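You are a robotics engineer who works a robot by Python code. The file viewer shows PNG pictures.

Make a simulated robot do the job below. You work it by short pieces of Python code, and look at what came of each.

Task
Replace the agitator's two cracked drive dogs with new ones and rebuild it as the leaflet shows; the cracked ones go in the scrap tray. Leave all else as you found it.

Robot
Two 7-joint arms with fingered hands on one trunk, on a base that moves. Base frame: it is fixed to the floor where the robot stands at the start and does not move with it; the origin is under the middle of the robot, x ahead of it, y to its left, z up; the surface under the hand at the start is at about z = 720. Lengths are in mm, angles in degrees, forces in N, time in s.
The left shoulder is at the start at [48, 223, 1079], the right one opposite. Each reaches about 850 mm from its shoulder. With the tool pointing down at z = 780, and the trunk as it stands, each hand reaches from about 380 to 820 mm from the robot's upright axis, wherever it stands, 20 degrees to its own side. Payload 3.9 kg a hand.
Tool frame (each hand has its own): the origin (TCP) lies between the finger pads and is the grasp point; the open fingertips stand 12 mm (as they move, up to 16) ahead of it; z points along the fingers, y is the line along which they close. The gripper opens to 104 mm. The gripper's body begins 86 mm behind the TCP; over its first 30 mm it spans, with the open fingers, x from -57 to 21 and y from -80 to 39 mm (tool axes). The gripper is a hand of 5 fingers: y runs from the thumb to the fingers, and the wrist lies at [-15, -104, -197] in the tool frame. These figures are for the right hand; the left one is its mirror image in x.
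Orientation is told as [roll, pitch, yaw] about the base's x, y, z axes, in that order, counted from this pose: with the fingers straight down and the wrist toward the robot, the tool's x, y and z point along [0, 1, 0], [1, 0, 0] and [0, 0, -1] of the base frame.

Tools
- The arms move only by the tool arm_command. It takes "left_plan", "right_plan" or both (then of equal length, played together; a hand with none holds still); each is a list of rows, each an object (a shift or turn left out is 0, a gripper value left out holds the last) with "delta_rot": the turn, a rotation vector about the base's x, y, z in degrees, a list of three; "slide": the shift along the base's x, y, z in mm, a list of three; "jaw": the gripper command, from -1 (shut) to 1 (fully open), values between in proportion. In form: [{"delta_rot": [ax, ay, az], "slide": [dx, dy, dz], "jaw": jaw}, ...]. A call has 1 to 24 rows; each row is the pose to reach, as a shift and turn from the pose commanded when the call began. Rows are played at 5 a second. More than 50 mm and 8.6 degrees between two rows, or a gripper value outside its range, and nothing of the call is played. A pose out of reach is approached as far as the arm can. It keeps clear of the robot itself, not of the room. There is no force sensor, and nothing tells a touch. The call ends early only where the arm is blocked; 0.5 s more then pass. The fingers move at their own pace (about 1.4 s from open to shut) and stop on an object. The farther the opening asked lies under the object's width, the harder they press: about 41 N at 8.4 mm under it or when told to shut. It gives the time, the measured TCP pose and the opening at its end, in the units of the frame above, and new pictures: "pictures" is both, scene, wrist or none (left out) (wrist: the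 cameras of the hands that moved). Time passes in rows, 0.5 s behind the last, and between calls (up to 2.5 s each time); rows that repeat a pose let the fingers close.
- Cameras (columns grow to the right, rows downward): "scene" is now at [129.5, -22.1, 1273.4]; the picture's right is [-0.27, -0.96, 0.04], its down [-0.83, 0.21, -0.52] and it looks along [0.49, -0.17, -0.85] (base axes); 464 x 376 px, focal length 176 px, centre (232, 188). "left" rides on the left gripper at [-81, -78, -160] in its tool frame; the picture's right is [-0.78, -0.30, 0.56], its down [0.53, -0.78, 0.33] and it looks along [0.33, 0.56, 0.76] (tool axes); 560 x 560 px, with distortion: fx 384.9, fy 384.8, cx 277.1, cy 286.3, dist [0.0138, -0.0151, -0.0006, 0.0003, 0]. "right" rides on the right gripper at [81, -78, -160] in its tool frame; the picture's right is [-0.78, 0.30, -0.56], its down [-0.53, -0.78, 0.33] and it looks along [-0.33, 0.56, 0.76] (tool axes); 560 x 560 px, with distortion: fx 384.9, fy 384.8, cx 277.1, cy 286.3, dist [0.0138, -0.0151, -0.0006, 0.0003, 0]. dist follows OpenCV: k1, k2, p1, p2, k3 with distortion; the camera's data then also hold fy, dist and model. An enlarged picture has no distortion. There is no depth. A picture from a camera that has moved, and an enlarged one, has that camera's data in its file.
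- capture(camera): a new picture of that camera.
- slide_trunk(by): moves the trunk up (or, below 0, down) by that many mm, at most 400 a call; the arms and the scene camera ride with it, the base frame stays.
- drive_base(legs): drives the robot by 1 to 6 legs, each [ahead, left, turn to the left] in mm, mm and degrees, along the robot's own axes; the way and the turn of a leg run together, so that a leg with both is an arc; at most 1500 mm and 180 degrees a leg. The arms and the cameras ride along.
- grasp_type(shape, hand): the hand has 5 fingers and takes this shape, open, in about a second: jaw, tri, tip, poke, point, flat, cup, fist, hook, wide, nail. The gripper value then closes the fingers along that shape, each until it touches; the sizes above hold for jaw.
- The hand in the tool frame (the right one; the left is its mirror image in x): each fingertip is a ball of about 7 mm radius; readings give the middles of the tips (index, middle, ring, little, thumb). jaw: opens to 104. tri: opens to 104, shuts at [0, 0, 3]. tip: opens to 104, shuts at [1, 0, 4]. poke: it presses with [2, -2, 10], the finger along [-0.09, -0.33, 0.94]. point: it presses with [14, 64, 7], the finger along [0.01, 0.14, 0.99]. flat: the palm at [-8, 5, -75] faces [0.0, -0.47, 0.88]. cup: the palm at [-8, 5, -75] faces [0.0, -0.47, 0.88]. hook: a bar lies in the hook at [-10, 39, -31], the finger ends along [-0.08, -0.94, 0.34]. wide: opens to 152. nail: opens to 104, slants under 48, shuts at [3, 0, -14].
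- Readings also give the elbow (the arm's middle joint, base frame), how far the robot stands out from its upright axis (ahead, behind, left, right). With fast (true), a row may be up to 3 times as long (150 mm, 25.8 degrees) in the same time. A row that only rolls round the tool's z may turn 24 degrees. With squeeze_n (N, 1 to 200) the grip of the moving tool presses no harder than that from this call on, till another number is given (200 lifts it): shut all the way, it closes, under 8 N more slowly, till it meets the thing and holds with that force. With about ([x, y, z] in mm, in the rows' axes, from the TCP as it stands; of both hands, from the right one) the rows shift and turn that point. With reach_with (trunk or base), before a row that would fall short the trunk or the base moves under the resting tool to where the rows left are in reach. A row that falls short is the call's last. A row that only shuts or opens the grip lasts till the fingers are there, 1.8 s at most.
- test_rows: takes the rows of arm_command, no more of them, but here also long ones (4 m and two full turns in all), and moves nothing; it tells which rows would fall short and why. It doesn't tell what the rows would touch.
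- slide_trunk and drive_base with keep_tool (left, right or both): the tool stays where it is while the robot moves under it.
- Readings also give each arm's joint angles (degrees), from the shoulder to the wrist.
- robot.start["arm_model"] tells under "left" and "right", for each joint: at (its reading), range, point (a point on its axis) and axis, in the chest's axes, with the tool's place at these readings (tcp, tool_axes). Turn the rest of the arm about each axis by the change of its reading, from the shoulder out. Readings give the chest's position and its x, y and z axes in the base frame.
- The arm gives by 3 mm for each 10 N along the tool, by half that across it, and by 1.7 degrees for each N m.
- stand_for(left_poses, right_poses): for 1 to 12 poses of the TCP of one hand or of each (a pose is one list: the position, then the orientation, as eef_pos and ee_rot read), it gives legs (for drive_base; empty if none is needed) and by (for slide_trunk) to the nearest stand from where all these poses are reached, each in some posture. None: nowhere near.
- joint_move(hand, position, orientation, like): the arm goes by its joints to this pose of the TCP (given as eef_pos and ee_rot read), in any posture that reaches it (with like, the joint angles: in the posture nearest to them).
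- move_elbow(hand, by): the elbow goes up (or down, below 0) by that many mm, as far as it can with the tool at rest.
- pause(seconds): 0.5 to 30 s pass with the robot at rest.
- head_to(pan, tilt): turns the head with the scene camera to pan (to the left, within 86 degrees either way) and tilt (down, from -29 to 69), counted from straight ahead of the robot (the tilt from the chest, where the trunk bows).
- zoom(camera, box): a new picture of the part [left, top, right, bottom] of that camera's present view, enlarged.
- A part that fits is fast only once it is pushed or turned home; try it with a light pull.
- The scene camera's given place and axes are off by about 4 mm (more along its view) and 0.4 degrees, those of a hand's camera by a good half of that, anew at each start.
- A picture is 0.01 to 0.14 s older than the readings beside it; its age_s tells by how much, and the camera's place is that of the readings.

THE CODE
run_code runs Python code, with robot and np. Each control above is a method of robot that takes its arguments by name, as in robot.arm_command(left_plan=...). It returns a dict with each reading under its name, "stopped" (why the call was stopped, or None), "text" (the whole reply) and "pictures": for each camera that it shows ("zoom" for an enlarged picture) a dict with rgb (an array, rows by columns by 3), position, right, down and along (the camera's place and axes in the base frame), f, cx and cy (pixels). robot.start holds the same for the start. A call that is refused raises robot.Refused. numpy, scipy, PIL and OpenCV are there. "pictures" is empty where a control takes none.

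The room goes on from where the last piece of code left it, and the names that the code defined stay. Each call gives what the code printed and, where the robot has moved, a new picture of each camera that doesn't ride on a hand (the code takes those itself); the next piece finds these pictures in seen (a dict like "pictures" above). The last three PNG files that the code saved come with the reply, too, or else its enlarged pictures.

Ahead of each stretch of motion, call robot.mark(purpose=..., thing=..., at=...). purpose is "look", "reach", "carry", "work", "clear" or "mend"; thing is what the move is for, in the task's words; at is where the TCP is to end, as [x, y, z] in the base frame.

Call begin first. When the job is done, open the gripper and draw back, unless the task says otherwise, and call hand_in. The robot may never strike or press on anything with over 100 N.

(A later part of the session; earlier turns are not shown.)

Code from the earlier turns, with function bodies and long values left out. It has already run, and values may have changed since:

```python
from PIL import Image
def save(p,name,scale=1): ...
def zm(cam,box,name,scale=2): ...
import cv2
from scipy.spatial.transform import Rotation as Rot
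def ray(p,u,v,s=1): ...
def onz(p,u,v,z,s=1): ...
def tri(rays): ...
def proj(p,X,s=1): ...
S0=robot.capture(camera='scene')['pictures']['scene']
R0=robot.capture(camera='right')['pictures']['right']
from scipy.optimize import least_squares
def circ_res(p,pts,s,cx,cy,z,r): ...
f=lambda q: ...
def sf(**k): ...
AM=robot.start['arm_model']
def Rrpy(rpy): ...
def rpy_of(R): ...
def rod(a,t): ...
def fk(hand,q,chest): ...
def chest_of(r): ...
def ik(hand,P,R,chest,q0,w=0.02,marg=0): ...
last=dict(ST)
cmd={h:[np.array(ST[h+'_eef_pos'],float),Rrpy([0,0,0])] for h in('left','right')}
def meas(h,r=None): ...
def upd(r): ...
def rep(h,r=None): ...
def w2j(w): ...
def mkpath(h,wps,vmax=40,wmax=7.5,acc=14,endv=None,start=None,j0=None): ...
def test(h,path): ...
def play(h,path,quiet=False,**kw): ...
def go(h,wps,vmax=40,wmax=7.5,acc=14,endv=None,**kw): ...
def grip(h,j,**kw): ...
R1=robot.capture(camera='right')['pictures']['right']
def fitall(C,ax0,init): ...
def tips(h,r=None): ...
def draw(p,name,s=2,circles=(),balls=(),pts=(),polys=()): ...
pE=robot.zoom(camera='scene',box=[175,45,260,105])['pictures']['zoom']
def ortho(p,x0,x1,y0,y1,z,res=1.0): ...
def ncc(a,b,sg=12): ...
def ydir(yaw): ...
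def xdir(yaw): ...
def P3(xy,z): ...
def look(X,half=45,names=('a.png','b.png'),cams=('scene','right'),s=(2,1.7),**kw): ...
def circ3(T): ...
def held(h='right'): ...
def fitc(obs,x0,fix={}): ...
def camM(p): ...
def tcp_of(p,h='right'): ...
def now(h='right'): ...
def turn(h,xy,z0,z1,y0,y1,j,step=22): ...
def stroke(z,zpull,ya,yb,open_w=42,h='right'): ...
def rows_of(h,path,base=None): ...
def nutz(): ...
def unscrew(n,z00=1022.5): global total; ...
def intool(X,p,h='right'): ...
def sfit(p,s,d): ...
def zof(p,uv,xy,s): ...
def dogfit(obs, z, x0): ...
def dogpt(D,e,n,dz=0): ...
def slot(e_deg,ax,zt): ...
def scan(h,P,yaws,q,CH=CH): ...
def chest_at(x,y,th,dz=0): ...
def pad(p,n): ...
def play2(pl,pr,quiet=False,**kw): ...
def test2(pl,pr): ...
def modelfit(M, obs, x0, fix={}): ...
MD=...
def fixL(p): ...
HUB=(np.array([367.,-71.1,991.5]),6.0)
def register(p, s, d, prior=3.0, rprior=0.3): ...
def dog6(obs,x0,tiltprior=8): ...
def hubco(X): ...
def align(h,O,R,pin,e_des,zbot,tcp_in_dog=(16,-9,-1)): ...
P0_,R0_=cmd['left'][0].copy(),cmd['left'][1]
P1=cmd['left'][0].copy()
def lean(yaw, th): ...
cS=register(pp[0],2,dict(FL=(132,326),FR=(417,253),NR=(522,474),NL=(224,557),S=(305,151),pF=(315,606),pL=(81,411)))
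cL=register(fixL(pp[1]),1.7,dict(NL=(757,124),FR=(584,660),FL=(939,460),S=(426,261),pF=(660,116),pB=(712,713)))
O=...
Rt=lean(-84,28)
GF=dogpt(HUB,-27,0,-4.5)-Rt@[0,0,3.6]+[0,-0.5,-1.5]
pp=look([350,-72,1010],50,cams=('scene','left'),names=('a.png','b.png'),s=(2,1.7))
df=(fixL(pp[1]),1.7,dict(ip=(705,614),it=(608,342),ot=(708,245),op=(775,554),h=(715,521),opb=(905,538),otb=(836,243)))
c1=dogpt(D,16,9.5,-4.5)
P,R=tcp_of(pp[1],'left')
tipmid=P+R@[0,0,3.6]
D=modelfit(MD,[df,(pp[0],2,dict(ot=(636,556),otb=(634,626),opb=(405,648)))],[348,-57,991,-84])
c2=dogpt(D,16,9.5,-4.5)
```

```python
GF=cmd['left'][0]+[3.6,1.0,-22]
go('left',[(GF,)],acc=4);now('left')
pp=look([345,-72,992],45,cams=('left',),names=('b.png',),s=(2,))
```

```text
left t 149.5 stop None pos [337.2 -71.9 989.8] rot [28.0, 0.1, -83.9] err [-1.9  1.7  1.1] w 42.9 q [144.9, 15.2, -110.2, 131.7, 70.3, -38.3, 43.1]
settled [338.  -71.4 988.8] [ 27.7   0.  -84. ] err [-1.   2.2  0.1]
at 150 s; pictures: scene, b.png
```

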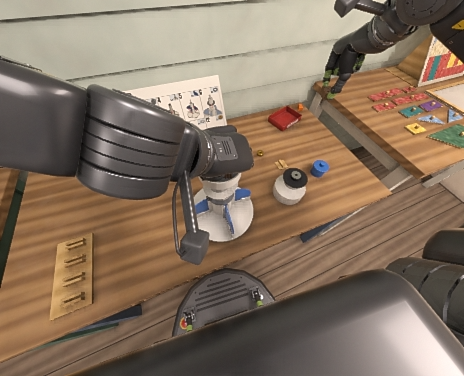

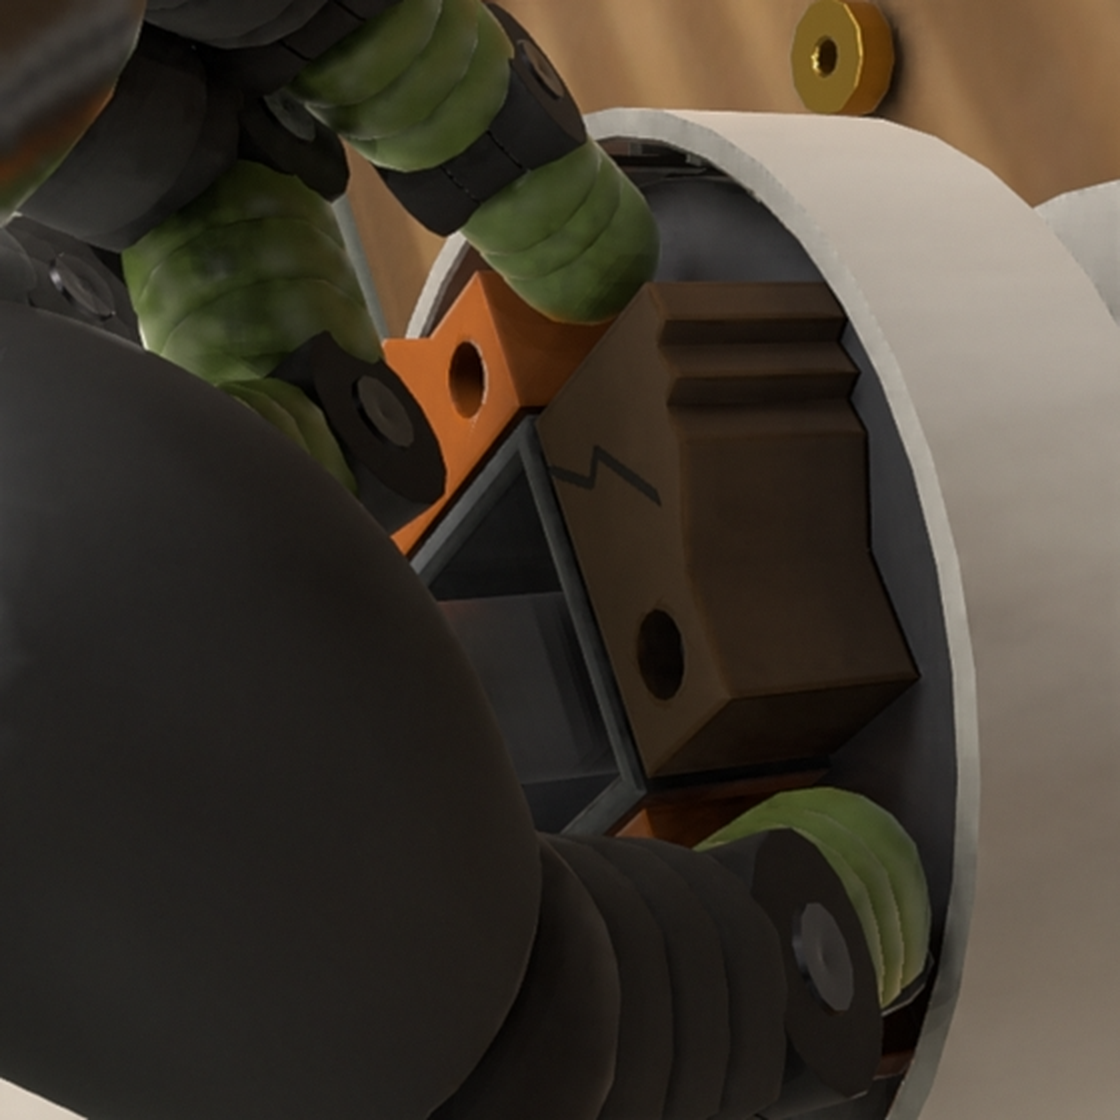

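```python
df=(fixL(pp[0]),2,dict(ip=(648,777),it=(537,420),ot=(648,282),op=(727,700),h=(661,653),opb=(919,677),ipb=(829,757)))
D=modelfit(MD,[df],[348,-57,991,-84]);P,R=tcp_of(pp[0],'left');d=dogpt(D,16,9,-4.5)-(P+R@[0,0,3.6]);print(d)
if np.abs(d).max()<3:
    Rt=cmd['left'][1];GF=GF+np.clip(d,-1.5,1.5)*[0.7,0.7,0.5]
    play('left',[(GF,Rt,w2j(43)),(GF,Rt,-1)],squeeze_n=10)
    robot.mark(purpose='carry',thing='cracked drive dogs',at=[775,-495,790])
    play('left',[(GF+[0,0,z],Rt,-1) for z in (0,0.5,2.5,6,11,17,23,27)]);print(last['left_fingertips'])
    pp=look([345,-72,1005],45,cams=('left',),names=('b.png',),s=(2,))
```

```text
[346.7 -53.8 990.9 -85.3] rms 0.27
[-0.7  0.8  0.8]
left t 151.3 stop None pos [337.2 -71.3 991.4] rot [28.0, 0.1, -83.9] err [-1.4  1.7  2.3] w 25.9 q [145.1, 15.3, -110.1, 131.8, 70.5, -38.3, 43.0]
left t 153.5 stop None pos [ 337.   -71.7 1019.7] rot [28.0, 0.1, -83.9] err [-1.6  1.3  3.6] w 25.9 q [149.1, 16.9, -108.6, 129.9, 80.4, -37.1, 35.7]
[[-0.5, 19.4, 4.1], [8.0, -2.2, -57.2], [25.0, -5.3, -64.8], [37.5, -6.0, -70.6], [0.1, -23.3, 3.3]]
at 153 s; pictures: scene, b.png
```

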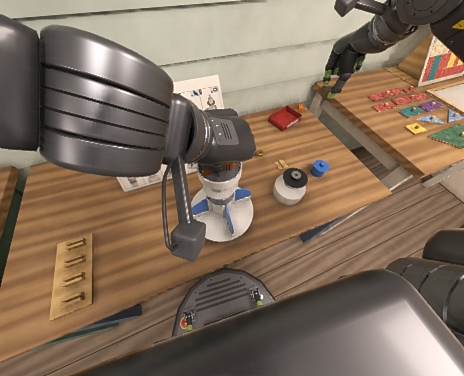

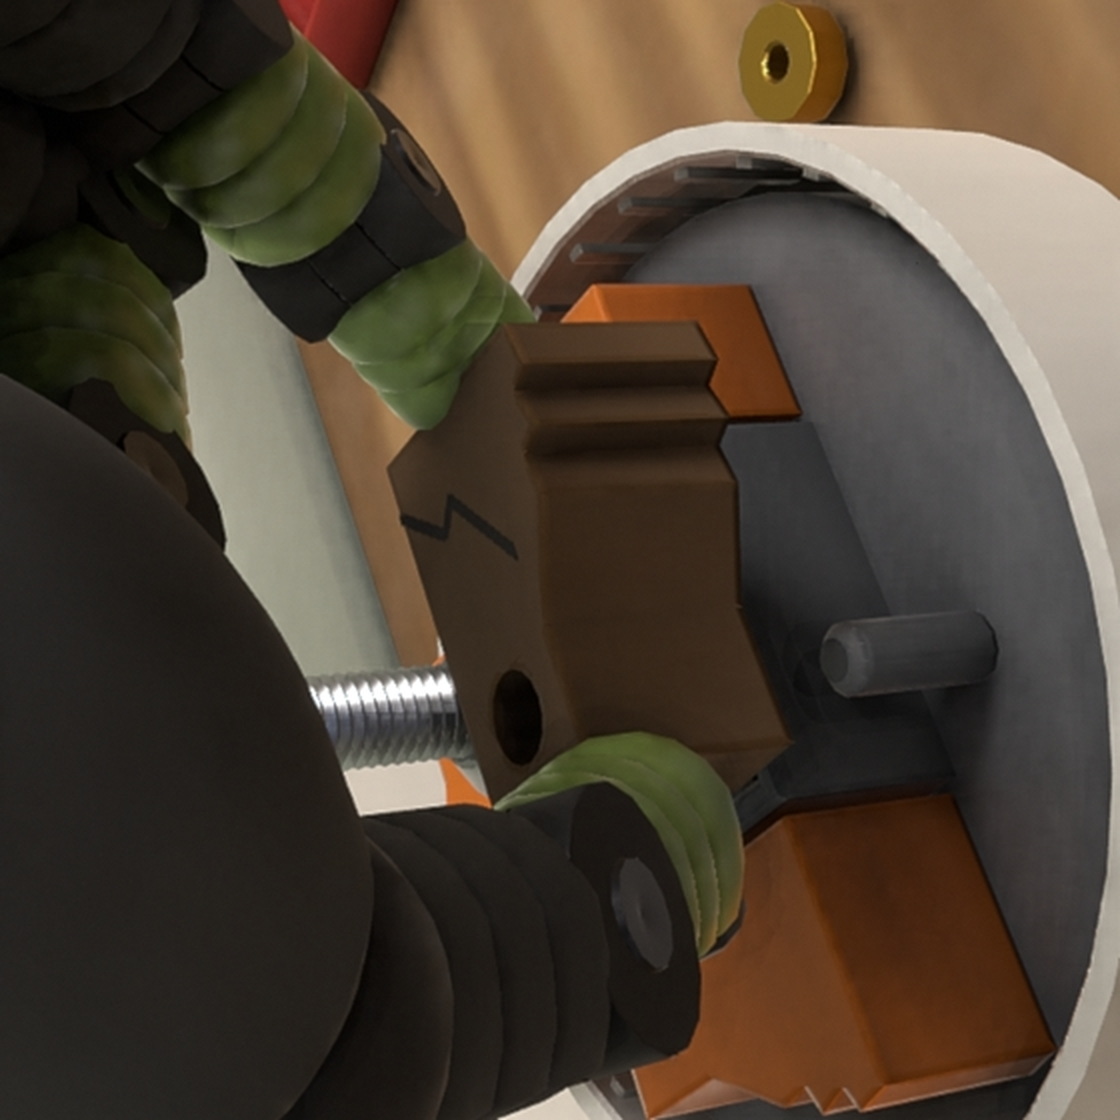

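```python
pa=zm('scene',[280,160,420,273],'a.png',2.4)
pb=zm('scene',[160,255,290,360],'b.png',2)
r=robot.capture(camera='right');save(r['pictures']['right'],'c.png',1.6);pRr=r['pictures']['right']
```

```text
at 153 s; pictures: a.png, b.png, c.png
```

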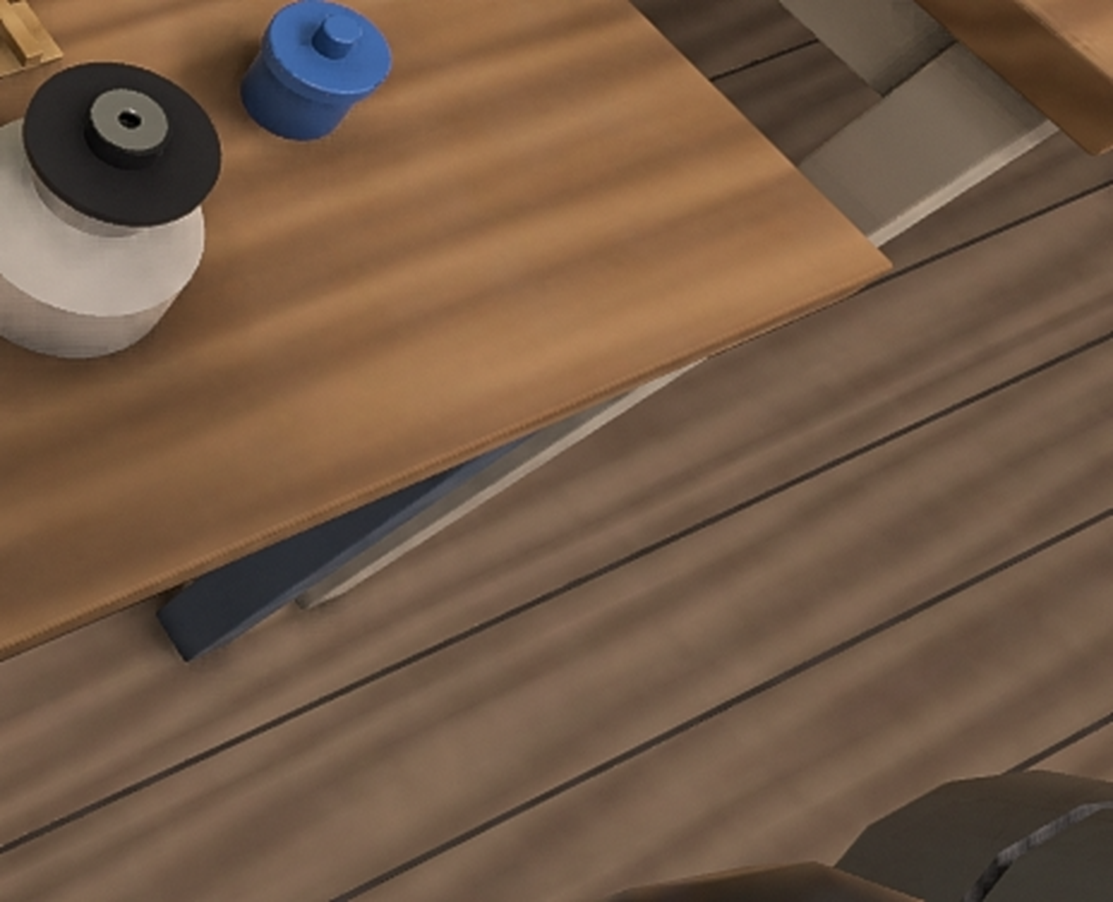

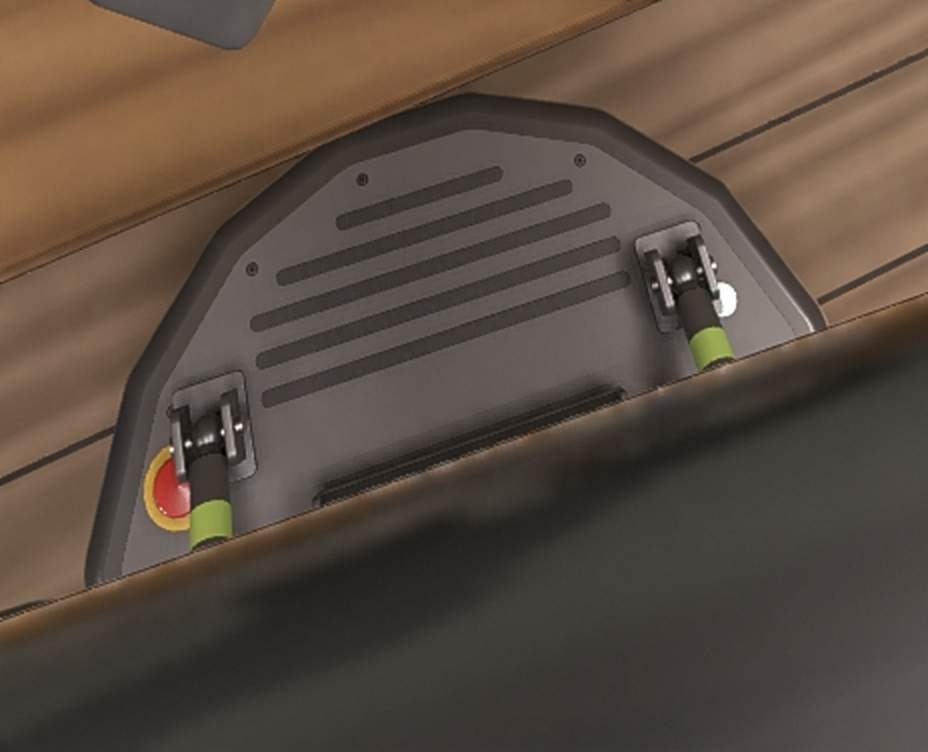

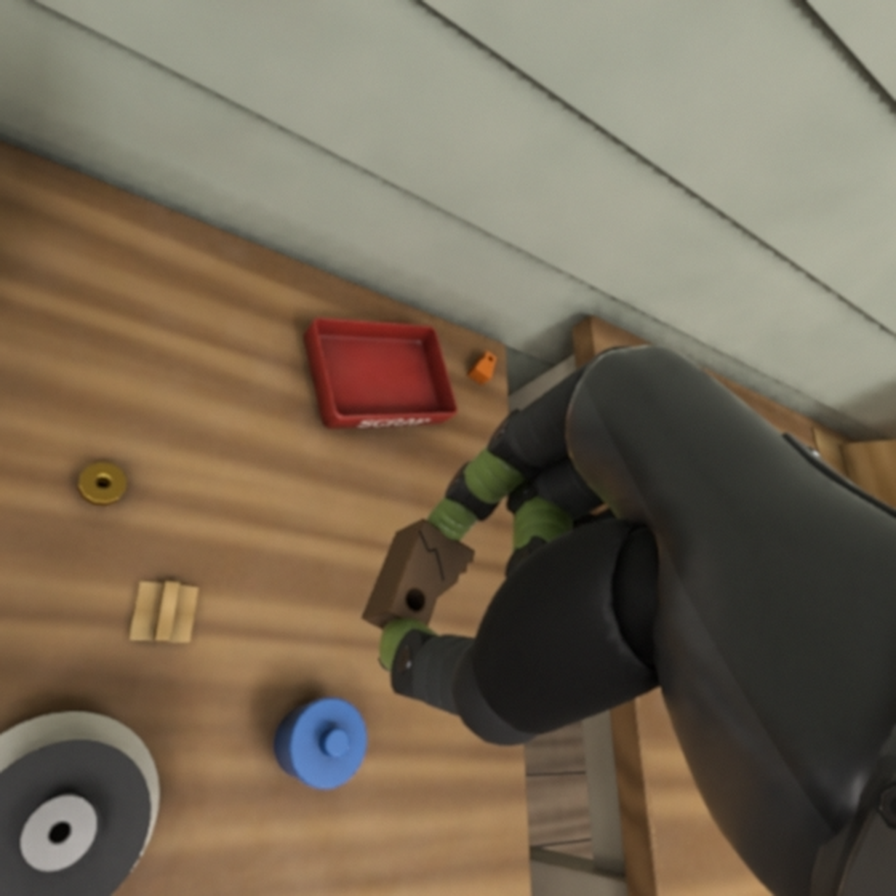

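```python
print('leg',onz(pa,187,660,0,2.4),onz(pa,157,617,0,2.4),'nb leg',onz(pa,305,607,0,2.4))
bo=[(85,580),(128,378),(220,230),(320,150),(465,93),(600,108),(725,185),(826,322)]
for z in (100,250): print(z,[tuple(onz(pb,u,v,z,2)[:2].round()) for u,v in bo])
pT=zm('right',[180,180,340,290],'a.png',2)
```

```text
leg [ 295.1 -654.     0. ] [ 338.3 -645.6    0. ] nb leg [ 310.2 -785.6    0. ]
100 [(np.float64(32.0), np.float64(285.0)), (np.float64(145.0), np.float64(242.0)), (np.float64(226.0), np.float64(159.0)), (np.float64(262.0), np.float64(69.0)), (np.float64(272.0), np.float64(-59.0)), (np.float64(229.0), np.float64(-168.0)), (np.float64(145.0), np.float64(-252.0)), (np.float64(32.0), np.float64(-295.0))]
250 [(np.float64(44.0), np.float64(246.0)), (np.float64(143.0), np.float64(208.0)), (np.float64(213.0), np.float64(135.0)), (np.float64(244.0), np.float64(57.0)), (np.float64(253.0), np.float64(-55.0)), (np.float64(216.0), np.float64(-150.0)), (np.float64(143.0), np.float64(-223.0)), (np.float64(44.0), np.float64(-261.0))]
at 153 s; pictures: a.png
```

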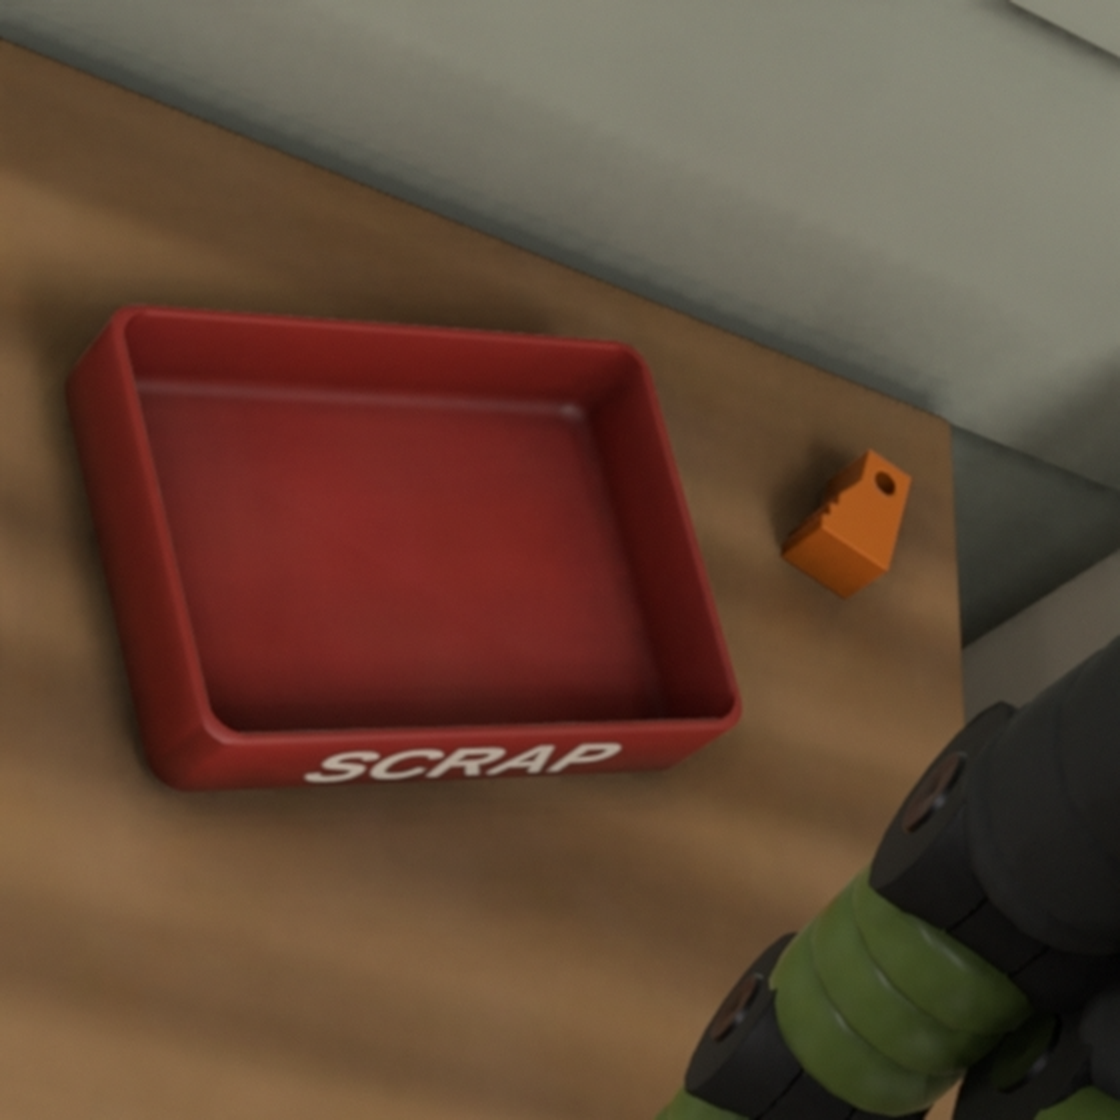

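```python
DR=modelfit(MD,[(pT,2,dict(ip=(912,476),it=(888,569),ot=(823,527),op=(870,450),h=(885,483),itb=(845,599),otb=(782,554)))],[848,-620,738,165],fix=dict(z=738.5));GR=dogpt(DR,16,9);print(GR)
print('back edge',onz(pT,0,40,721,2),onz(pT,948,422,721,2),'right edge',onz(pT,963,700,721,2))
b=onz(pT,160,790,721,2);top=zof(pT,(215,742),b,2);print(b,top)
TR=np.array([onz(pT,u,v,top[2],2) for u,v in((112,305),(640,342),(745,722),(215,742))]);print(TR,TR.mean(0))
TC=TR.mean(0)
CH=chest_of(last)
qR=np.array([122.2,73.6,-88.7,110.9,-103.4,87.8,-130.0]);qL=np.array([107,10,-78,90,68,-90,90.])
def bestik(h,P,R,c,q0):
    q,e=ik(h,P,R,c,q0,marg=2,w=0.005);return q,e
for st in ((120,-330,0),(130,-340,5),(140,-320,10),(130,-330,-10),(110,-370,0),(130,-330,15)):
  for dz in (0,-60):
    c=chest_at(*st,dz);clr=np.hypot(st[0]-310,st[1]+650)
    q,e=bestik('right',GR-[0,0,1],Rrpy([0,0,DR[1]-180]),c,qR)
    q2,e2=bestik('left',P3(TC[:2]+[-15,25],775),Rrpy([0,-25,-40]),c,qL)
    print(st,dz,'leg',round(clr),'R',q,round(e,1),'L',q2,round(e2,1))
```

```text
[ 850.4 -621.6  738.5  169.8] rms 0.36
[ 836.3 -609.9  738.5]
back edge [ 860.5 -374.7  721. ] [ 890.8 -645.8  721. ] right edge [ 804.9 -655.8  721. ]
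[ 694.6 -446.   721. ] [ 694.6 -446.2  747.7]
[[ 784.5 -405.7  747.7]
 [ 841.7 -531.8  747.7]
 [ 751.2 -571.7  747.7]
 [ 694.6 -446.2  747.7]] [ 768.  -488.8  747.7]
(120, -330, 0) 0 leg 372 R [  84.9   28.4  -96.3   48.6 -116.7   44.1 -134.6] 0.0 L [ 79.8   6.9 -95.7  67.   24.7 -25.4  60.3] 0.0
(120, -330, 0) -60 leg 372 R [  90.6   31.3  -95.5   54.6 -115.1   50.4 -134.9] 0.0 L [ 86.3   8.8 -94.8  72.7  33.3 -30.1  56.5] 0.0
(130, -340, 5) 0 leg 358 R [  85.2   39.   -97.6   61.5 -122.4   46.3 -124.8] 0.0 L [ 77.6   2.5 -92.7  65.1  28.6 -24.9  51.6] 0.0
(130, -340, 5) -60 leg 358 R [  91.2   41.6  -96.8   66.4 -119.3   52.4 -126.8] 0.0 L [ 87.    4.1 -96.4  70.8  35.6 -28.1  54.7] 0.0
(140, -320, 10) 0 leg 371 R [  85.3   51.   -98.8   70.6 -124.4   45.8 -121.2] 0.0 L [  81.1   -7.5 -100.4   58.2   30.3  -21.4   57. ] 0.0
(140, -320, 10) -60 leg 371 R [  91.8   53.7  -98.2   75.1 -120.6   52.1 -124.3] 0.0 L [ 87.4  -5.5 -98.   64.4  38.4 -26.4  52.9] 0.0
(130, -330, -10) 0 leg 367 R [  84.1    9.4  -94.2   30.3 -110.5   42.4 -147.8] 0.0 L [ 79.1  22.1 -95.   81.8  15.2 -33.2  71.4] 0.0
(130, -330, -10) -60 leg 367 R [  89.9   13.6  -93.9   39.2 -110.9   48.8 -144.6] 0.0 L [ 86.1  23.9 -94.9  87.   24.5 -37.   67.4] 0.0
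(110, -370, 0) 0 leg 344 R [  85.    22.6  -96.6   44.6 -117.4   45.3 -132.6] 0.0 L [ 80.   12.3 -95.2  69.5  27.7 -22.9  56.4] 0.0
(110, -370, 0) -60 leg 344 R [  90.7   25.7  -95.7   51.  -116.    51.5 -132.6] 0.0 L [ 85.8  14.4 -93.7  75.   36.6 -27.9  51.5] 0.0
(130, -330, 15) 0 leg 367 R [  85.5   56.9  -99.9   73.3 -125.1   45.8 -118.4] 0.0 L [  81.3  -14.9 -102.2   48.4   45.3  -15.6   42.3] 0.0
(130, -330, 15) -60 leg 367 R [  92.4   59.7  -99.4   77.8 -121.2   52.2 -122.1] 0.0 L [ 86.3 -12.3 -97.   55.5  49.9 -22.4  38.5] 0.0
at 153 s; pictures: none, as the robot has not moved
```

```python
def wallimg(p,c,y0=-620,y1=-330,z0=760,z1=1150):
    ys=np.arange(y1,y0,-1.);zs=np.arange(z1,z0,-1.);Z,Y=np.meshgrid(zs,ys,indexing='ij')
    uv=proj(p,np.c_[(c-0.115*Y).ravel(),Y.ravel(),Z.ravel()]).reshape(*Y.shape,2).astype(np.float32)
    return cv2.remap(p['rgb'].astype(np.uint8),uv[...,0],uv[...,1],cv2.INTER_LINEAR)
for A_,B_,kw in ((R0,pRr,dict(y0=-520,y1=-330,z0=760,z1=1120)),(S0,pRr,dict(y0=-520,y1=-330,z0=760,z1=1050))):
    print([(c,round(float(ncc(wallimg(A_,c,**kw),wallimg(B_,c,**kw),6)),2)) for c in range(805,880,5)])
print('table back edge c=',860.5+0.115*-374.7,890.8+0.115*-645.8)
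Image.fromarray(np.hstack([wallimg(p,840) for p in (R0,pRr,S0)])).save('a.png')
```

```text
[(805, -0.01), (810, 0.02), (815, 0.07), (820, 0.1), (825, 0.12), (830, 0.1), (835, 0.05), (840, -0.0), (845, -0.04), (850, -0.06), (855, -0.07), (860, -0.06), (865, -0.04), (870, -0.03), (875, -0.02)]
[(805, 0.4), (810, 0.38), (815, 0.34), (820, 0.29), (825, 0.23), (830, 0.17), (835, 0.12), (840, 0.07), (845, 0.03), (850, 0.01), (855, -0.01), (860, -0.03), (865, -0.03), (870, -0.03), (875, -0.03)]
table back edge c= 817.4095 816.5329999999999
at 153 s; pictures: a.png
```

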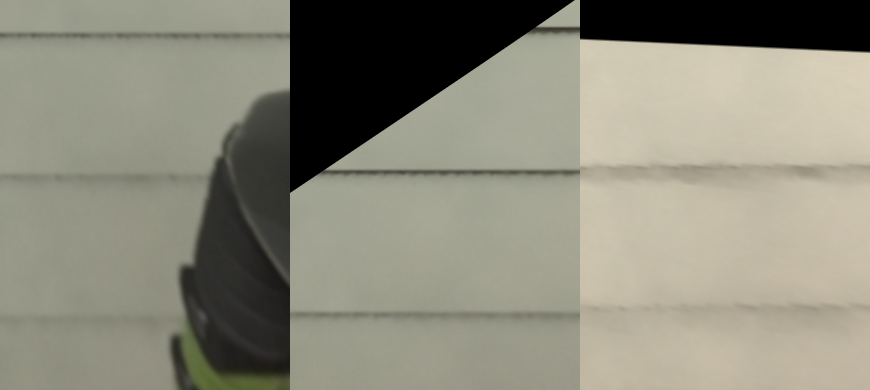

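```python
pS4=dict(pE);pS4.update(f=176.,cx=232.,cy=188.)
Pq,Rq=tcp_of(R1)
for uv in ((168,40),(167,25),(173,52)):
    o,d=ray(pS4,*uv);t=((Pq+8*Rq[:,0]-o)@Rq[:,0])/(d@Rq[:,0]);print(Rq.T@(o+t*d-Pq))
P=cmd['left'][0].copy()
pth=mkpath('left',[(P+[0,3,45],lean(-82,24)),([440,40,1115],lean(-50,0))]);t=test('left',pth)
if 'every row' in t['text']:
    robot.mark(purpose='carry',thing='cracked drive dogs',at=[768,-489,760])
    play('left',pth);print(last['left_elbow'],last['right_elbow'],last['stands out'])
    r=robot.drive_base(legs=[[0,-150,0],[105,-175,5]]);upd(r);print(r['text'])
```

```text
[  8.   54.3 -31.4]
[  8.   51.5 -44.6]
[  8.   51.2 -20.4]
every row is in reach
left fingertips at the last pose, as now bent (base frame): [[451.0, 27.0, 1113.0], [443.0, 48.0, 1175.0], [454.0, 61.0, 1182.0], [463.0, 70.0, 1188.0], [424.0, 59.0, 1114.0]]
left t 156.2 stop None pos [ 438.7   41.9 1117.9] rot [-0.1, 0.3, -49.7] err [-1.3  1.9  2.9] w 25.9 q [145.8, 35.1, -108.1, 104.3, 120.3, -57.1, 16.7]
[234.4, 393.7, 1292.1] [149.1, -533.1, 1128.4] [527.0, 413.0, 466.0, 601.0]
clock: 159.3
left_eef_pos: [548.3, -241.4, 1115.6]
left_ee_rot: [0.1, 0.4, -44.6]
left_gripper_width: 25.9
left_shape: tip
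left_fingertips: [[-0.5, 19.4, 4.1], [8.0, -2.2, -57.2], [25.0, -5.3, -64.8], [37.5, -6.0, -70.6], [0.1, -23.3, 3.3]]
left_joint angles: [145.8, 35.1, -108.1, 104.4, 120.2, -57.1, 16.7]
left_elbow: [311.5, 94.3, 1289.6]
right_eef_pos: [627.7, -659.0, 1040.9]
right_ee_rot: [0.1, 0.3, -9.6]
right_gripper_width: 26.5
right_shape: tip
right_fingertips: [[-0.3, 19.7, 3.7], [-7.9, -2.4, -59.2], [-25.0, -4.8, -65.9], [-36.7, -5.7, -71.5], [-1.6, -21.8, 2.2]]
right_joint angles: [118.9, 73.8, -85.9, 110.7, -104.1, 88.0, -130.3]
right_elbow: [310.6, -840.7, 1128.8]
trunk travel left (down, up): [-205.0, 186.0]
robot x, y, heading: [113.2, -322.8, 5.1]
stands out: [528.0, 412.0, 465.0, 602.0]
chest position: [122.6, -323.5, 1089.4]
chest axes: [[0.988, 0.09, -0.1258], [-0.0905, 0.9959, 0.0021], [0.1255, 0.0093, 0.9921]]
head pan, tilt: [-15.8, 51.3]
at 159 s; pictures: scene
```

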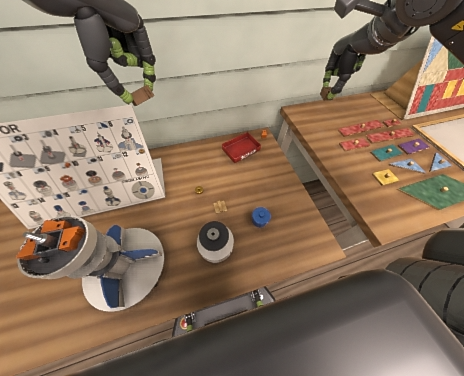

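```python
def rebase(old,new):
    d=new[2]-old[2];Rz=Rot.from_euler('z',d,degrees=True).as_matrix()
    for h in cmd:
        cmd[h]=[np.array([new[0],new[1],0])+Rz@(cmd[h][0]-[old[0],old[1],0]),Rz@cmd[h][1]]
rebase([3.7,-1.2,0.3],last['robot x, y, heading']);now('left');now('right')
pT2=look([790,-530,730],130,cams=('scene',),names=('a.png',),s=(2.4,),polys=[np.r_[TR,TR[:1]]],pts=[GR])[0]
ua=ydir(-65.6)
DLp=P3(TC[:2],739.5)-19*ua
pl=mkpath('left',[([680,-390,960],lean(-52,15)),(DLp+[-12,0,70],lean(-60,28)),(DLp,)],endv=5)
print(len(pl));t=test('left',pl)
q=np.array(last['left_joint angles']);CH=chest_of(last)
for P,R,j in pl[::3]:
    q,e=ik('left',P,R,CH,q);print(P,fk('left',q,CH)[2][3],round(e,1))
```

```text
settled [ 548.8 -241.3 1115.5] [  0.    0.3 -44.5] err [4.3 3.9 0.5]
settled [ 629.2 -659.2 1039.6] [ 0.1  0.3 -9.4] err [ 9.7  1.3 -0.4]
18
every row is in reach
left fingertips at the last pose, as now bent (base frame): [[775.0, -482.0, 738.0], [745.0, -475.0, 797.0], [753.0, -467.0, 811.0], [760.0, -462.0, 822.0], [753.0, -446.0, 739.0]]
[ 549.7 -250.6 1110.9] [ 319.4   86.  1290.9] 0.0
[ 606.5 -309.7 1057.5] [ 371.8   19.2 1287.1] 0.0
[ 667.7 -376.   979.3] [ 421.1  -66.7 1252.7] 0.0
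[ 717.7 -440.4  892.1] [ 447.  -154.3 1187.4] 0.0
[ 749.2 -471.5  805. ] [ 449.5 -205.9 1103.7] 0.0
[ 758.8 -471.5  751.2] [ 443.7 -213.4 1038.6] 0.0
at 159 s; pictures: scene, a.png
```

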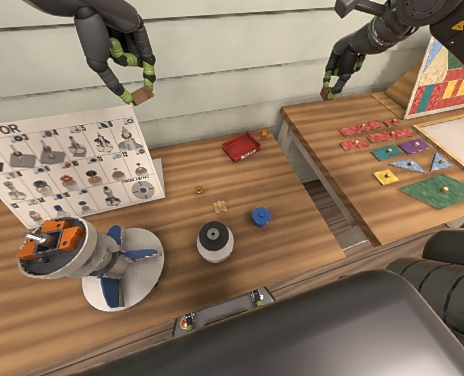

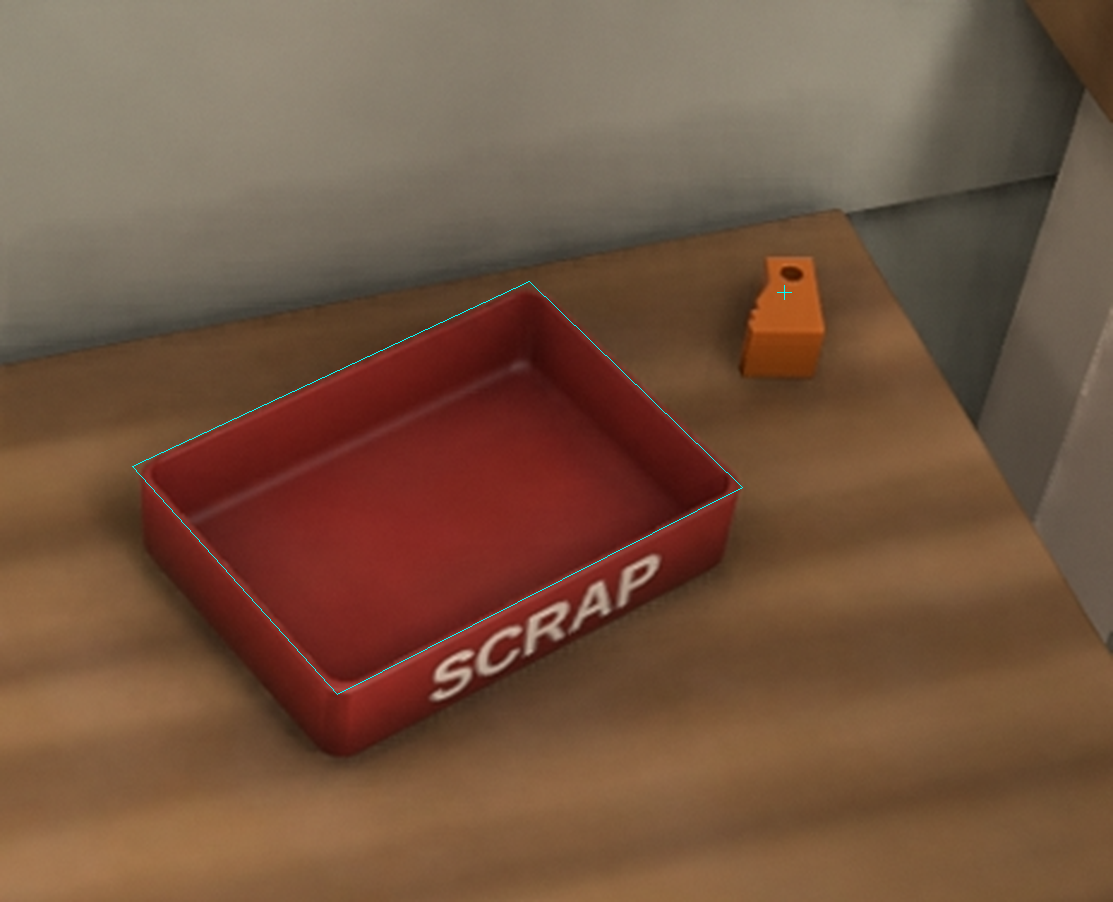

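```python
for h in cmd:
    P,R=tcp_of(robot.capture(camera=h)['pictures'][h],h);cmd[h]=[P,R]
pts=fk('left',last['left_joint angles'],CH)[2];SH=pts[1];lu=np.linalg.norm(pts[3]-pts[1]);lf=np.linalg.norm(pts[5]-pts[3]);print(SH,lu,lf)
a=np.linspace(0,2*np.pi,24)
OB=np.vstack([np.c_[367+50*np.cos(a),-71+50*np.sin(a),0*a+983],np.c_[367+42*np.cos(a),-71+42*np.sin(a),0*a+993],[[367,-71,1031]]])
def segd(A,B,Q):
    t=np.clip((Q-A)@(B-A)/((B-A)@(B-A)),0,1);return np.linalg.norm(Q-(A+t[:,None]*(B-A)),axis=1).min()
def worst(P,R):
    W=P+R@[15,-104,-197];d=np.linalg.norm(W-SH)
    if d>lu+lf: return d,None
    u=(W-SH)/d;x=(d*d+lu*lu-lf*lf)/(2*d);r=np.sqrt(lu*lu-x*x);e1=np.cross(u,[0,0,1]);e1/=np.linalg.norm(e1);e2=np.cross(u,e1)
    return round(d),round(min(min(segd(SH,E,OB),segd(E,W,OB)) for E in [SH+x*u+r*(np.cos(t)*e1+np.sin(t)*e2) for t in a]))
for off in(-19,20):
  for yaw in(-60,-35,-15,5):
    print(off,yaw,[(ln,worst(P3(TC[:2],741)+off*ua,lean(yaw,ln)),worst(P3(TC[:2],810)+off*ua,lean(yaw,ln))) for ln in(28,15,0)])
```

```text
[ 140.4  -96.9 1085.3] 328.2142107815202 303.11386569984643
-19 -60 [(28, (617, 64), (603, 57)), (15, (np.float64(633.8309878868827), None), (621, 77)), (0, (np.float64(660.1368280940509), None), (np.float64(648.2368679373982), None))]
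-19 -35 [(28, (np.float64(640.5290207799218), None), (626, 111)), (15, (np.float64(636.6703623416581), None), (624, 96)), (0, (np.float64(639.0645897392391), None), (627, 90))]
-19 -15 [(28, (np.float64(674.9205542080393), None), (np.float64(661.6175474049413), None)), (15, (np.float64(655.1425795863846), None), (np.float64(642.8464977513469), None)), (0, (np.float64(637.5810966444348), None), (625, 95))]
-19 5 [(28, (np.float64(717.1878114225253), None), (np.float64(704.6831780273137), None)), (15, (np.float64(684.654870518035), None), (np.float64(672.8982923207171), None)), (0, (np.float64(650.2282113156109), None), (np.float64(638.1435041884482), None))]
20 -60 [(28, (np.float64(649.2984892105032), None), (np.float64(635.4593241370253), None)), (15, (np.float64(664.8697263608793), None), (np.float64(652.7569020050731), None)), (0, (np.float64(689.7091305838621), None), (np.float64(678.3281580164281), None))]
20 -35 [(28, (np.float64(674.2009389833878), None), (np.float64(660.8834471128208), None)), (15, (np.float64(669.2693781805218), None), (np.float64(657.237643972264), None)), (0, (np.float64(670.0232397052665), None), (np.float64(658.3020179920113), None))]
20 -15 [(28, (np.float64(709.4014953370692), None), (np.float64(696.7571356851056), None)), (15, (np.float64(688.7439693120494), None), (np.float64(677.0583987720612), None)), (0, (np.float64(669.7478124341089), None), (np.float64(658.0216846027855), None))]
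20 5 [(28, (np.float64(752.063358006542), None), (np.float64(740.1481736772166), None)), (15, (np.float64(718.9217984078238), None), (np.float64(707.7346764925467), None)), (0, (np.float64(683.4501992428583), None), (np.float64(671.9632281548716), None))]
at 159 s; pictures: none, as the robot has not moved
```

```python
def ik3(h,P,R,c,q0,q3):
    def f(q):
        p,T,_=fk(h,np.r_[q[:2],q3,q[2:]],c);return np.r_[p-P,200*Rot.from_matrix(T@R.T).as_rotvec()]
    rg=np.delete(np.array(AM[h]['range']),2,0);r=least_squares(f,np.clip(np.delete(q0,2),rg[:,0]+1,rg[:,1]-1),bounds=(rg[:,0],rg[:,1]),max_nfev=60)
    return np.r_[r.x[:2],q3,r.x[2:]],np.linalg.norm(r.fun)
q0=np.array([85,5,-95,50,60,-30,30.])
for yaw,ln,pit in((-60,28,0),(-50,28,0),(-45,28,0),(-45,28,-12),(-35,20,-15),(-20,10,-15),(-30,28,-20),(-50,20,0)):
    R=Rot.from_rotvec(np.radians(pit)*xdir(-30)).as_matrix()@lean(yaw,ln);out=[]
    for q3 in(-80,-95,-110):
        q,e=ik3('left',P3(TC[:2],742)-19*ua-8*ydir(24),R,CH,q0,q3);p=fk('left',q,CH)[2];out.append((round(min(segd(p[1],p[3],OB),segd(p[3],p[5],OB))),round(e,1),round(q[3])))
    print(yaw,ln,pit,out,q)
```

```text
-60 28 0 [(59, np.float64(0.0), 36), (64, np.float64(0.0), 36), (76, np.float64(0.0), 36)] [  85.   -21.3 -110.    35.6   63.7  -33.6    4.3]
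-50 28 0 [(68, np.float64(3.6), 34), (73, np.float64(3.2), 34), (81, np.float64(5.5), 36)] [  84.6  -23.  -110.    35.7   54.5  -39.5   19.7]
-45 28 0 [(68, np.float64(9.0), 35), (73, np.float64(8.5), 35), (81, np.float64(11.0), 37)] [  84.7  -23.  -110.    37.1   50.7  -42.5   26.8]
-45 28 -12 [(51, np.float64(0.0), 44), (51, np.float64(0.0), 44), (65, np.float64(0.0), 44)] [  81.9  -20.  -110.    44.3   27.6  -42.5   47.1]
-35 20 -15 [(49, np.float64(0.0), 44), (50, np.float64(0.0), 44), (65, np.float64(0.0), 44)] [  82.5  -19.6 -110.    44.2   29.9  -43.1   58.2]
-20 10 -15 [(51, np.float64(0.0), 42), (54, np.float64(0.0), 42), (69, np.float64(0.0), 42)] [  83.5  -20.1 -110.    42.1   37.   -44.1   70.2]
-30 28 -20 [(69, np.float64(0.0), 40), (66, np.float64(0.0), 40), (70, np.float64(2.6), 42)] [  78.7  -23.  -110.    42.2   16.2  -52.7   67.2]
-50 20 0 [(70, np.float64(3.0), 30), (76, np.float64(2.7), 29), (82, np.float64(4.4), 31)] [  85.4  -23.  -110.    31.3   70.5  -36.3    9.7]
at 159 s; pictures: none, as the robot has not moved
```

```python
BO=np.array([(32,290),(145,247),(227,163),(267,64),(267,-64),(227,-163),(145,-247),(32,-290)])-[4,0]
LEG=np.array([(295,-654),(338,-645.6)]);LEG=np.linspace(LEG[0],LEG[1],6)
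cur=last['robot x, y, heading']
def chest_from(st):
    Rz=Rot.from_euler('z',st[2]-cur[2],degrees=True).as_matrix();return np.array([st[0],st[1],0])+Rz@(CH[0]-[cur[0],cur[1],0]),Rz@CH[1]
def legclr(st):
    t=np.radians(st[2]);B=BO@np.array([[np.cos(t),np.sin(t)],[-np.sin(t),np.cos(t)]])+st[:2]
    return min(segd(B[i],B[i+1],LEG) for i in range(len(B)-1))
for st in((113,-323,5.1),(113,-385,5),(110,-400,5),(115,-385,0),(120,-375,-5),(100,-410,5),(125,-365,-8)):
    c=chest_from(st);out=[]
    for q3 in(-80,-100):
        q,e=ik3('left',P3(TC[:2],741)-19*ua,lean(-55,28),c,q0,q3);p=fk('left',q,c)[2];out.append((round(min(segd(p[1],p[3],OB),segd(p[3],p[5],OB))),round(e,1),round(q[1]),round(q[3])))
    q,e=ik3('right',GR-[0,0,1],Rrpy([0,-4,-10]),c,np.array([85,30,-96,50,-117,44,-134.]),-96)
    print(st,'leg',round(legclr(st)),'edge',round(199.5-0.119*st[1]-st[0]),out,'R',q,round(e,1))
```

```text
(113, -323, 5.1) leg 96 edge 125 [(69, np.float64(1.0), -23, 31), (76, np.float64(1.0), -23, 31)] R [  83.5   40.5  -96.    61.1 -127.3   42.8 -123.4] 0.0
(113, -385, 5) leg 41 edge 132 [(70, np.float64(0.0), -9, 50), (81, np.float64(0.0), -9, 50)] R [  83.7   34.7  -96.    62.3 -131.7   47.6 -116.2] 0.0
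(110, -400, 5) leg 31 edge 137 [(75, np.float64(0.0), -6, 52), (85, np.float64(0.0), -6, 52)] R [  83.8   32.6  -96.    61.1 -132.    48.3 -115.5] 0.0
(115, -385, 0) leg 43 edge 130 [(58, np.float64(0.0), -1, 59), (74, np.float64(0.0), -1, 59)] R [  83.9   26.1  -96.    55.4 -129.5   46.2 -120.4] 0.0
(120, -375, -5) leg 52 edge 124 [(48, np.float64(0.0), 6, 66), (70, np.float64(0.0), 6, 66)] R [  84.    18.7  -96.    48.6 -126.5   44.3 -125.7] 0.0
(100, -410, 5) leg 32 edge 148 [(85, np.float64(0.0), -6, 50), (93, np.float64(0.0), -6, 50)] R [  83.9   29.6  -96.    57.  -130.7   47.7 -117. ] 0.0
(125, -365, -8) leg 59 edge 118 [(43, np.float64(0.0), 9, 70), (67, np.float64(0.0), 9, 70)] R [  83.9   14.9  -96.    45.  -124.4   43.  -129.3] 0.0
at 159 s; pictures: none, as the robot has not moved
```

```python
res=[]
for st in((113,-385,5),(100,-400,6),(100,-385,8)):
  c=chest_from(st)
  for off in(-19,20):
    for yaw,ln in((-55,28),(-35,28),(-25,28),(-35,14),(-20,10)):
        out=[]
        for q3 in(-75,-100):
            q,e=ik3('left',P3(TC[:2],741)+off*ua,lean(yaw,ln),c,q0,q3);p=fk('left',q,c)[2]
            q2,e2=ik3('left',P3(TC[:2],820)+off*ua,lean(yaw,ln),c,q0,q3);p2=fk('left',q2,c)[2]
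            out.append((round(min(segd(p[1],p[3],OB),segd(p[3],p[5],OB))),round(min(segd(p2[1],p2[3],OB),segd(p2[3],p2[5],OB))),round(float(e),1),round(q[1]),round(q[3])))
        if out[1][2]<2: print(st,round(legclr(st)),off,yaw,ln,out)
```

```text
(113, -385, 5) 41 -19 -55 28 [(72, 68, 0.0, -9, 50), (81, 97, 0.0, -9, 50)]
(113, -385, 5) 41 -19 -35 28 [(106, 99, 0.0, -18, 41), (110, 118, 0.0, -17, 41)]
(113, -385, 5) 41 -19 -35 14 [(90, 89, 0.0, -14, 41), (99, 111, 0.0, -13, 41)]
(113, -385, 5) 41 -19 -20 10 [(104, 101, 0.0, -17, 36), (110, 119, 0.0, -17, 36)]
(113, -385, 5) 41 20 -55 28 [(116, 107, 0.0, -21, 31), (120, 122, 0.0, -20, 31)]
(100, -400, 6) 37 -19 -55 28 [(89, 81, 0.0, -10, 46), (93, 105, 0.0, -10, 46)]
(100, -400, 6) 37 -19 -35 28 [(124, 114, 0.0, -19, 36), (127, 130, 0.0, -18, 36)]
(100, -400, 6) 37 -19 -35 14 [(110, 104, 0.0, -15, 35), (115, 123, 0.0, -15, 35)]
(100, -400, 6) 37 -19 -20 10 [(126, 117, 0.0, -19, 30), (129, 133, 0.0, -19, 30)]
(100, -400, 6) 37 20 -55 28 [(141, 125, 0.1, -23, 23), (143, 136, 0.0, -23, 23)]
(100, -385, 8) 49 -19 -55 28 [(96, 85, 0.0, -17, 38), (99, 106, 0.0, -17, 38)]
(100, -385, 8) 49 -19 -35 14 [(122, 113, 1.8, -23, 25), (125, 127, 1.5, -23, 24)]
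at 159 s; pictures: none, as the robot has not moved
```

```python
robot.mark(purpose='carry',thing='cracked drive dogs',at=[760,-471,741])
old=last['robot x, y, heading'];r=robot.drive_base(legs=[[-7,-62,0]]);upd(r);print(r['stopped'],r['robot x, y, heading'])
def sync():
    for h in cmd:
        P,R=tcp_of(robot.capture(camera=h)['pictures'][h],h);cmd[h]=[P,R];print(h,P,rpy_of(R))
sync();CH=chest_of(last)
DLp=P3(TC[:2],741)-19*ua
pl=mkpath('left',[([680,-410,960],lean(-38,15)),(DLp+[-8,0,70],lean(-35,28))])
t=test('left',pl+[(DLp,lean(-35,28),-1)])
if 'every row' in t['text']:
    play('left',pl);print(last['left_elbow']);now('left')
    p=fk('left',last['left_joint angles'],chest_of(last))[2];print(segd(p[1],p[3],OB))
    pp=look(P3(TC,730),110,cams=('scene','left'),names=('a.png','b.png'),polys=[np.r_[TR,TR[:1]]],pts=[DLp-[0,0,18]])
```

```text
None [116.8, -380.8, 5.2]
left [ 545.4 -303.9 1117. ] [  0.    0.3 -44.5]
right [ 627.9 -723.1 1039.7] [ 0.2  0.3 -9.4]
every row is in reach
left fingertips at the last pose, as now bent (base frame): [[776.0, -480.0, 737.0], [747.0, -486.0, 796.0], [752.0, -475.0, 810.0], [755.0, -468.0, 821.0], [743.0, -456.0, 739.0]]
left t 163.9 stop None pos [ 752.8 -467.6  812.6] rot [28.0, -0.1, -35.1] err [0.6 3.9 1.6] w 25.3 q [94.8, -13.1, -106.7, 54.0, 52.1, -57.2, 36.1]
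[460.7, -223.8, 1066.7]
settled [ 751.6 -466.7  811.7] [ 27.9  -0.2 -35.1] err [-0.6  4.8  0.7]
121.11017697648872
at 164 s; pictures: scene, a.png, b.png
```

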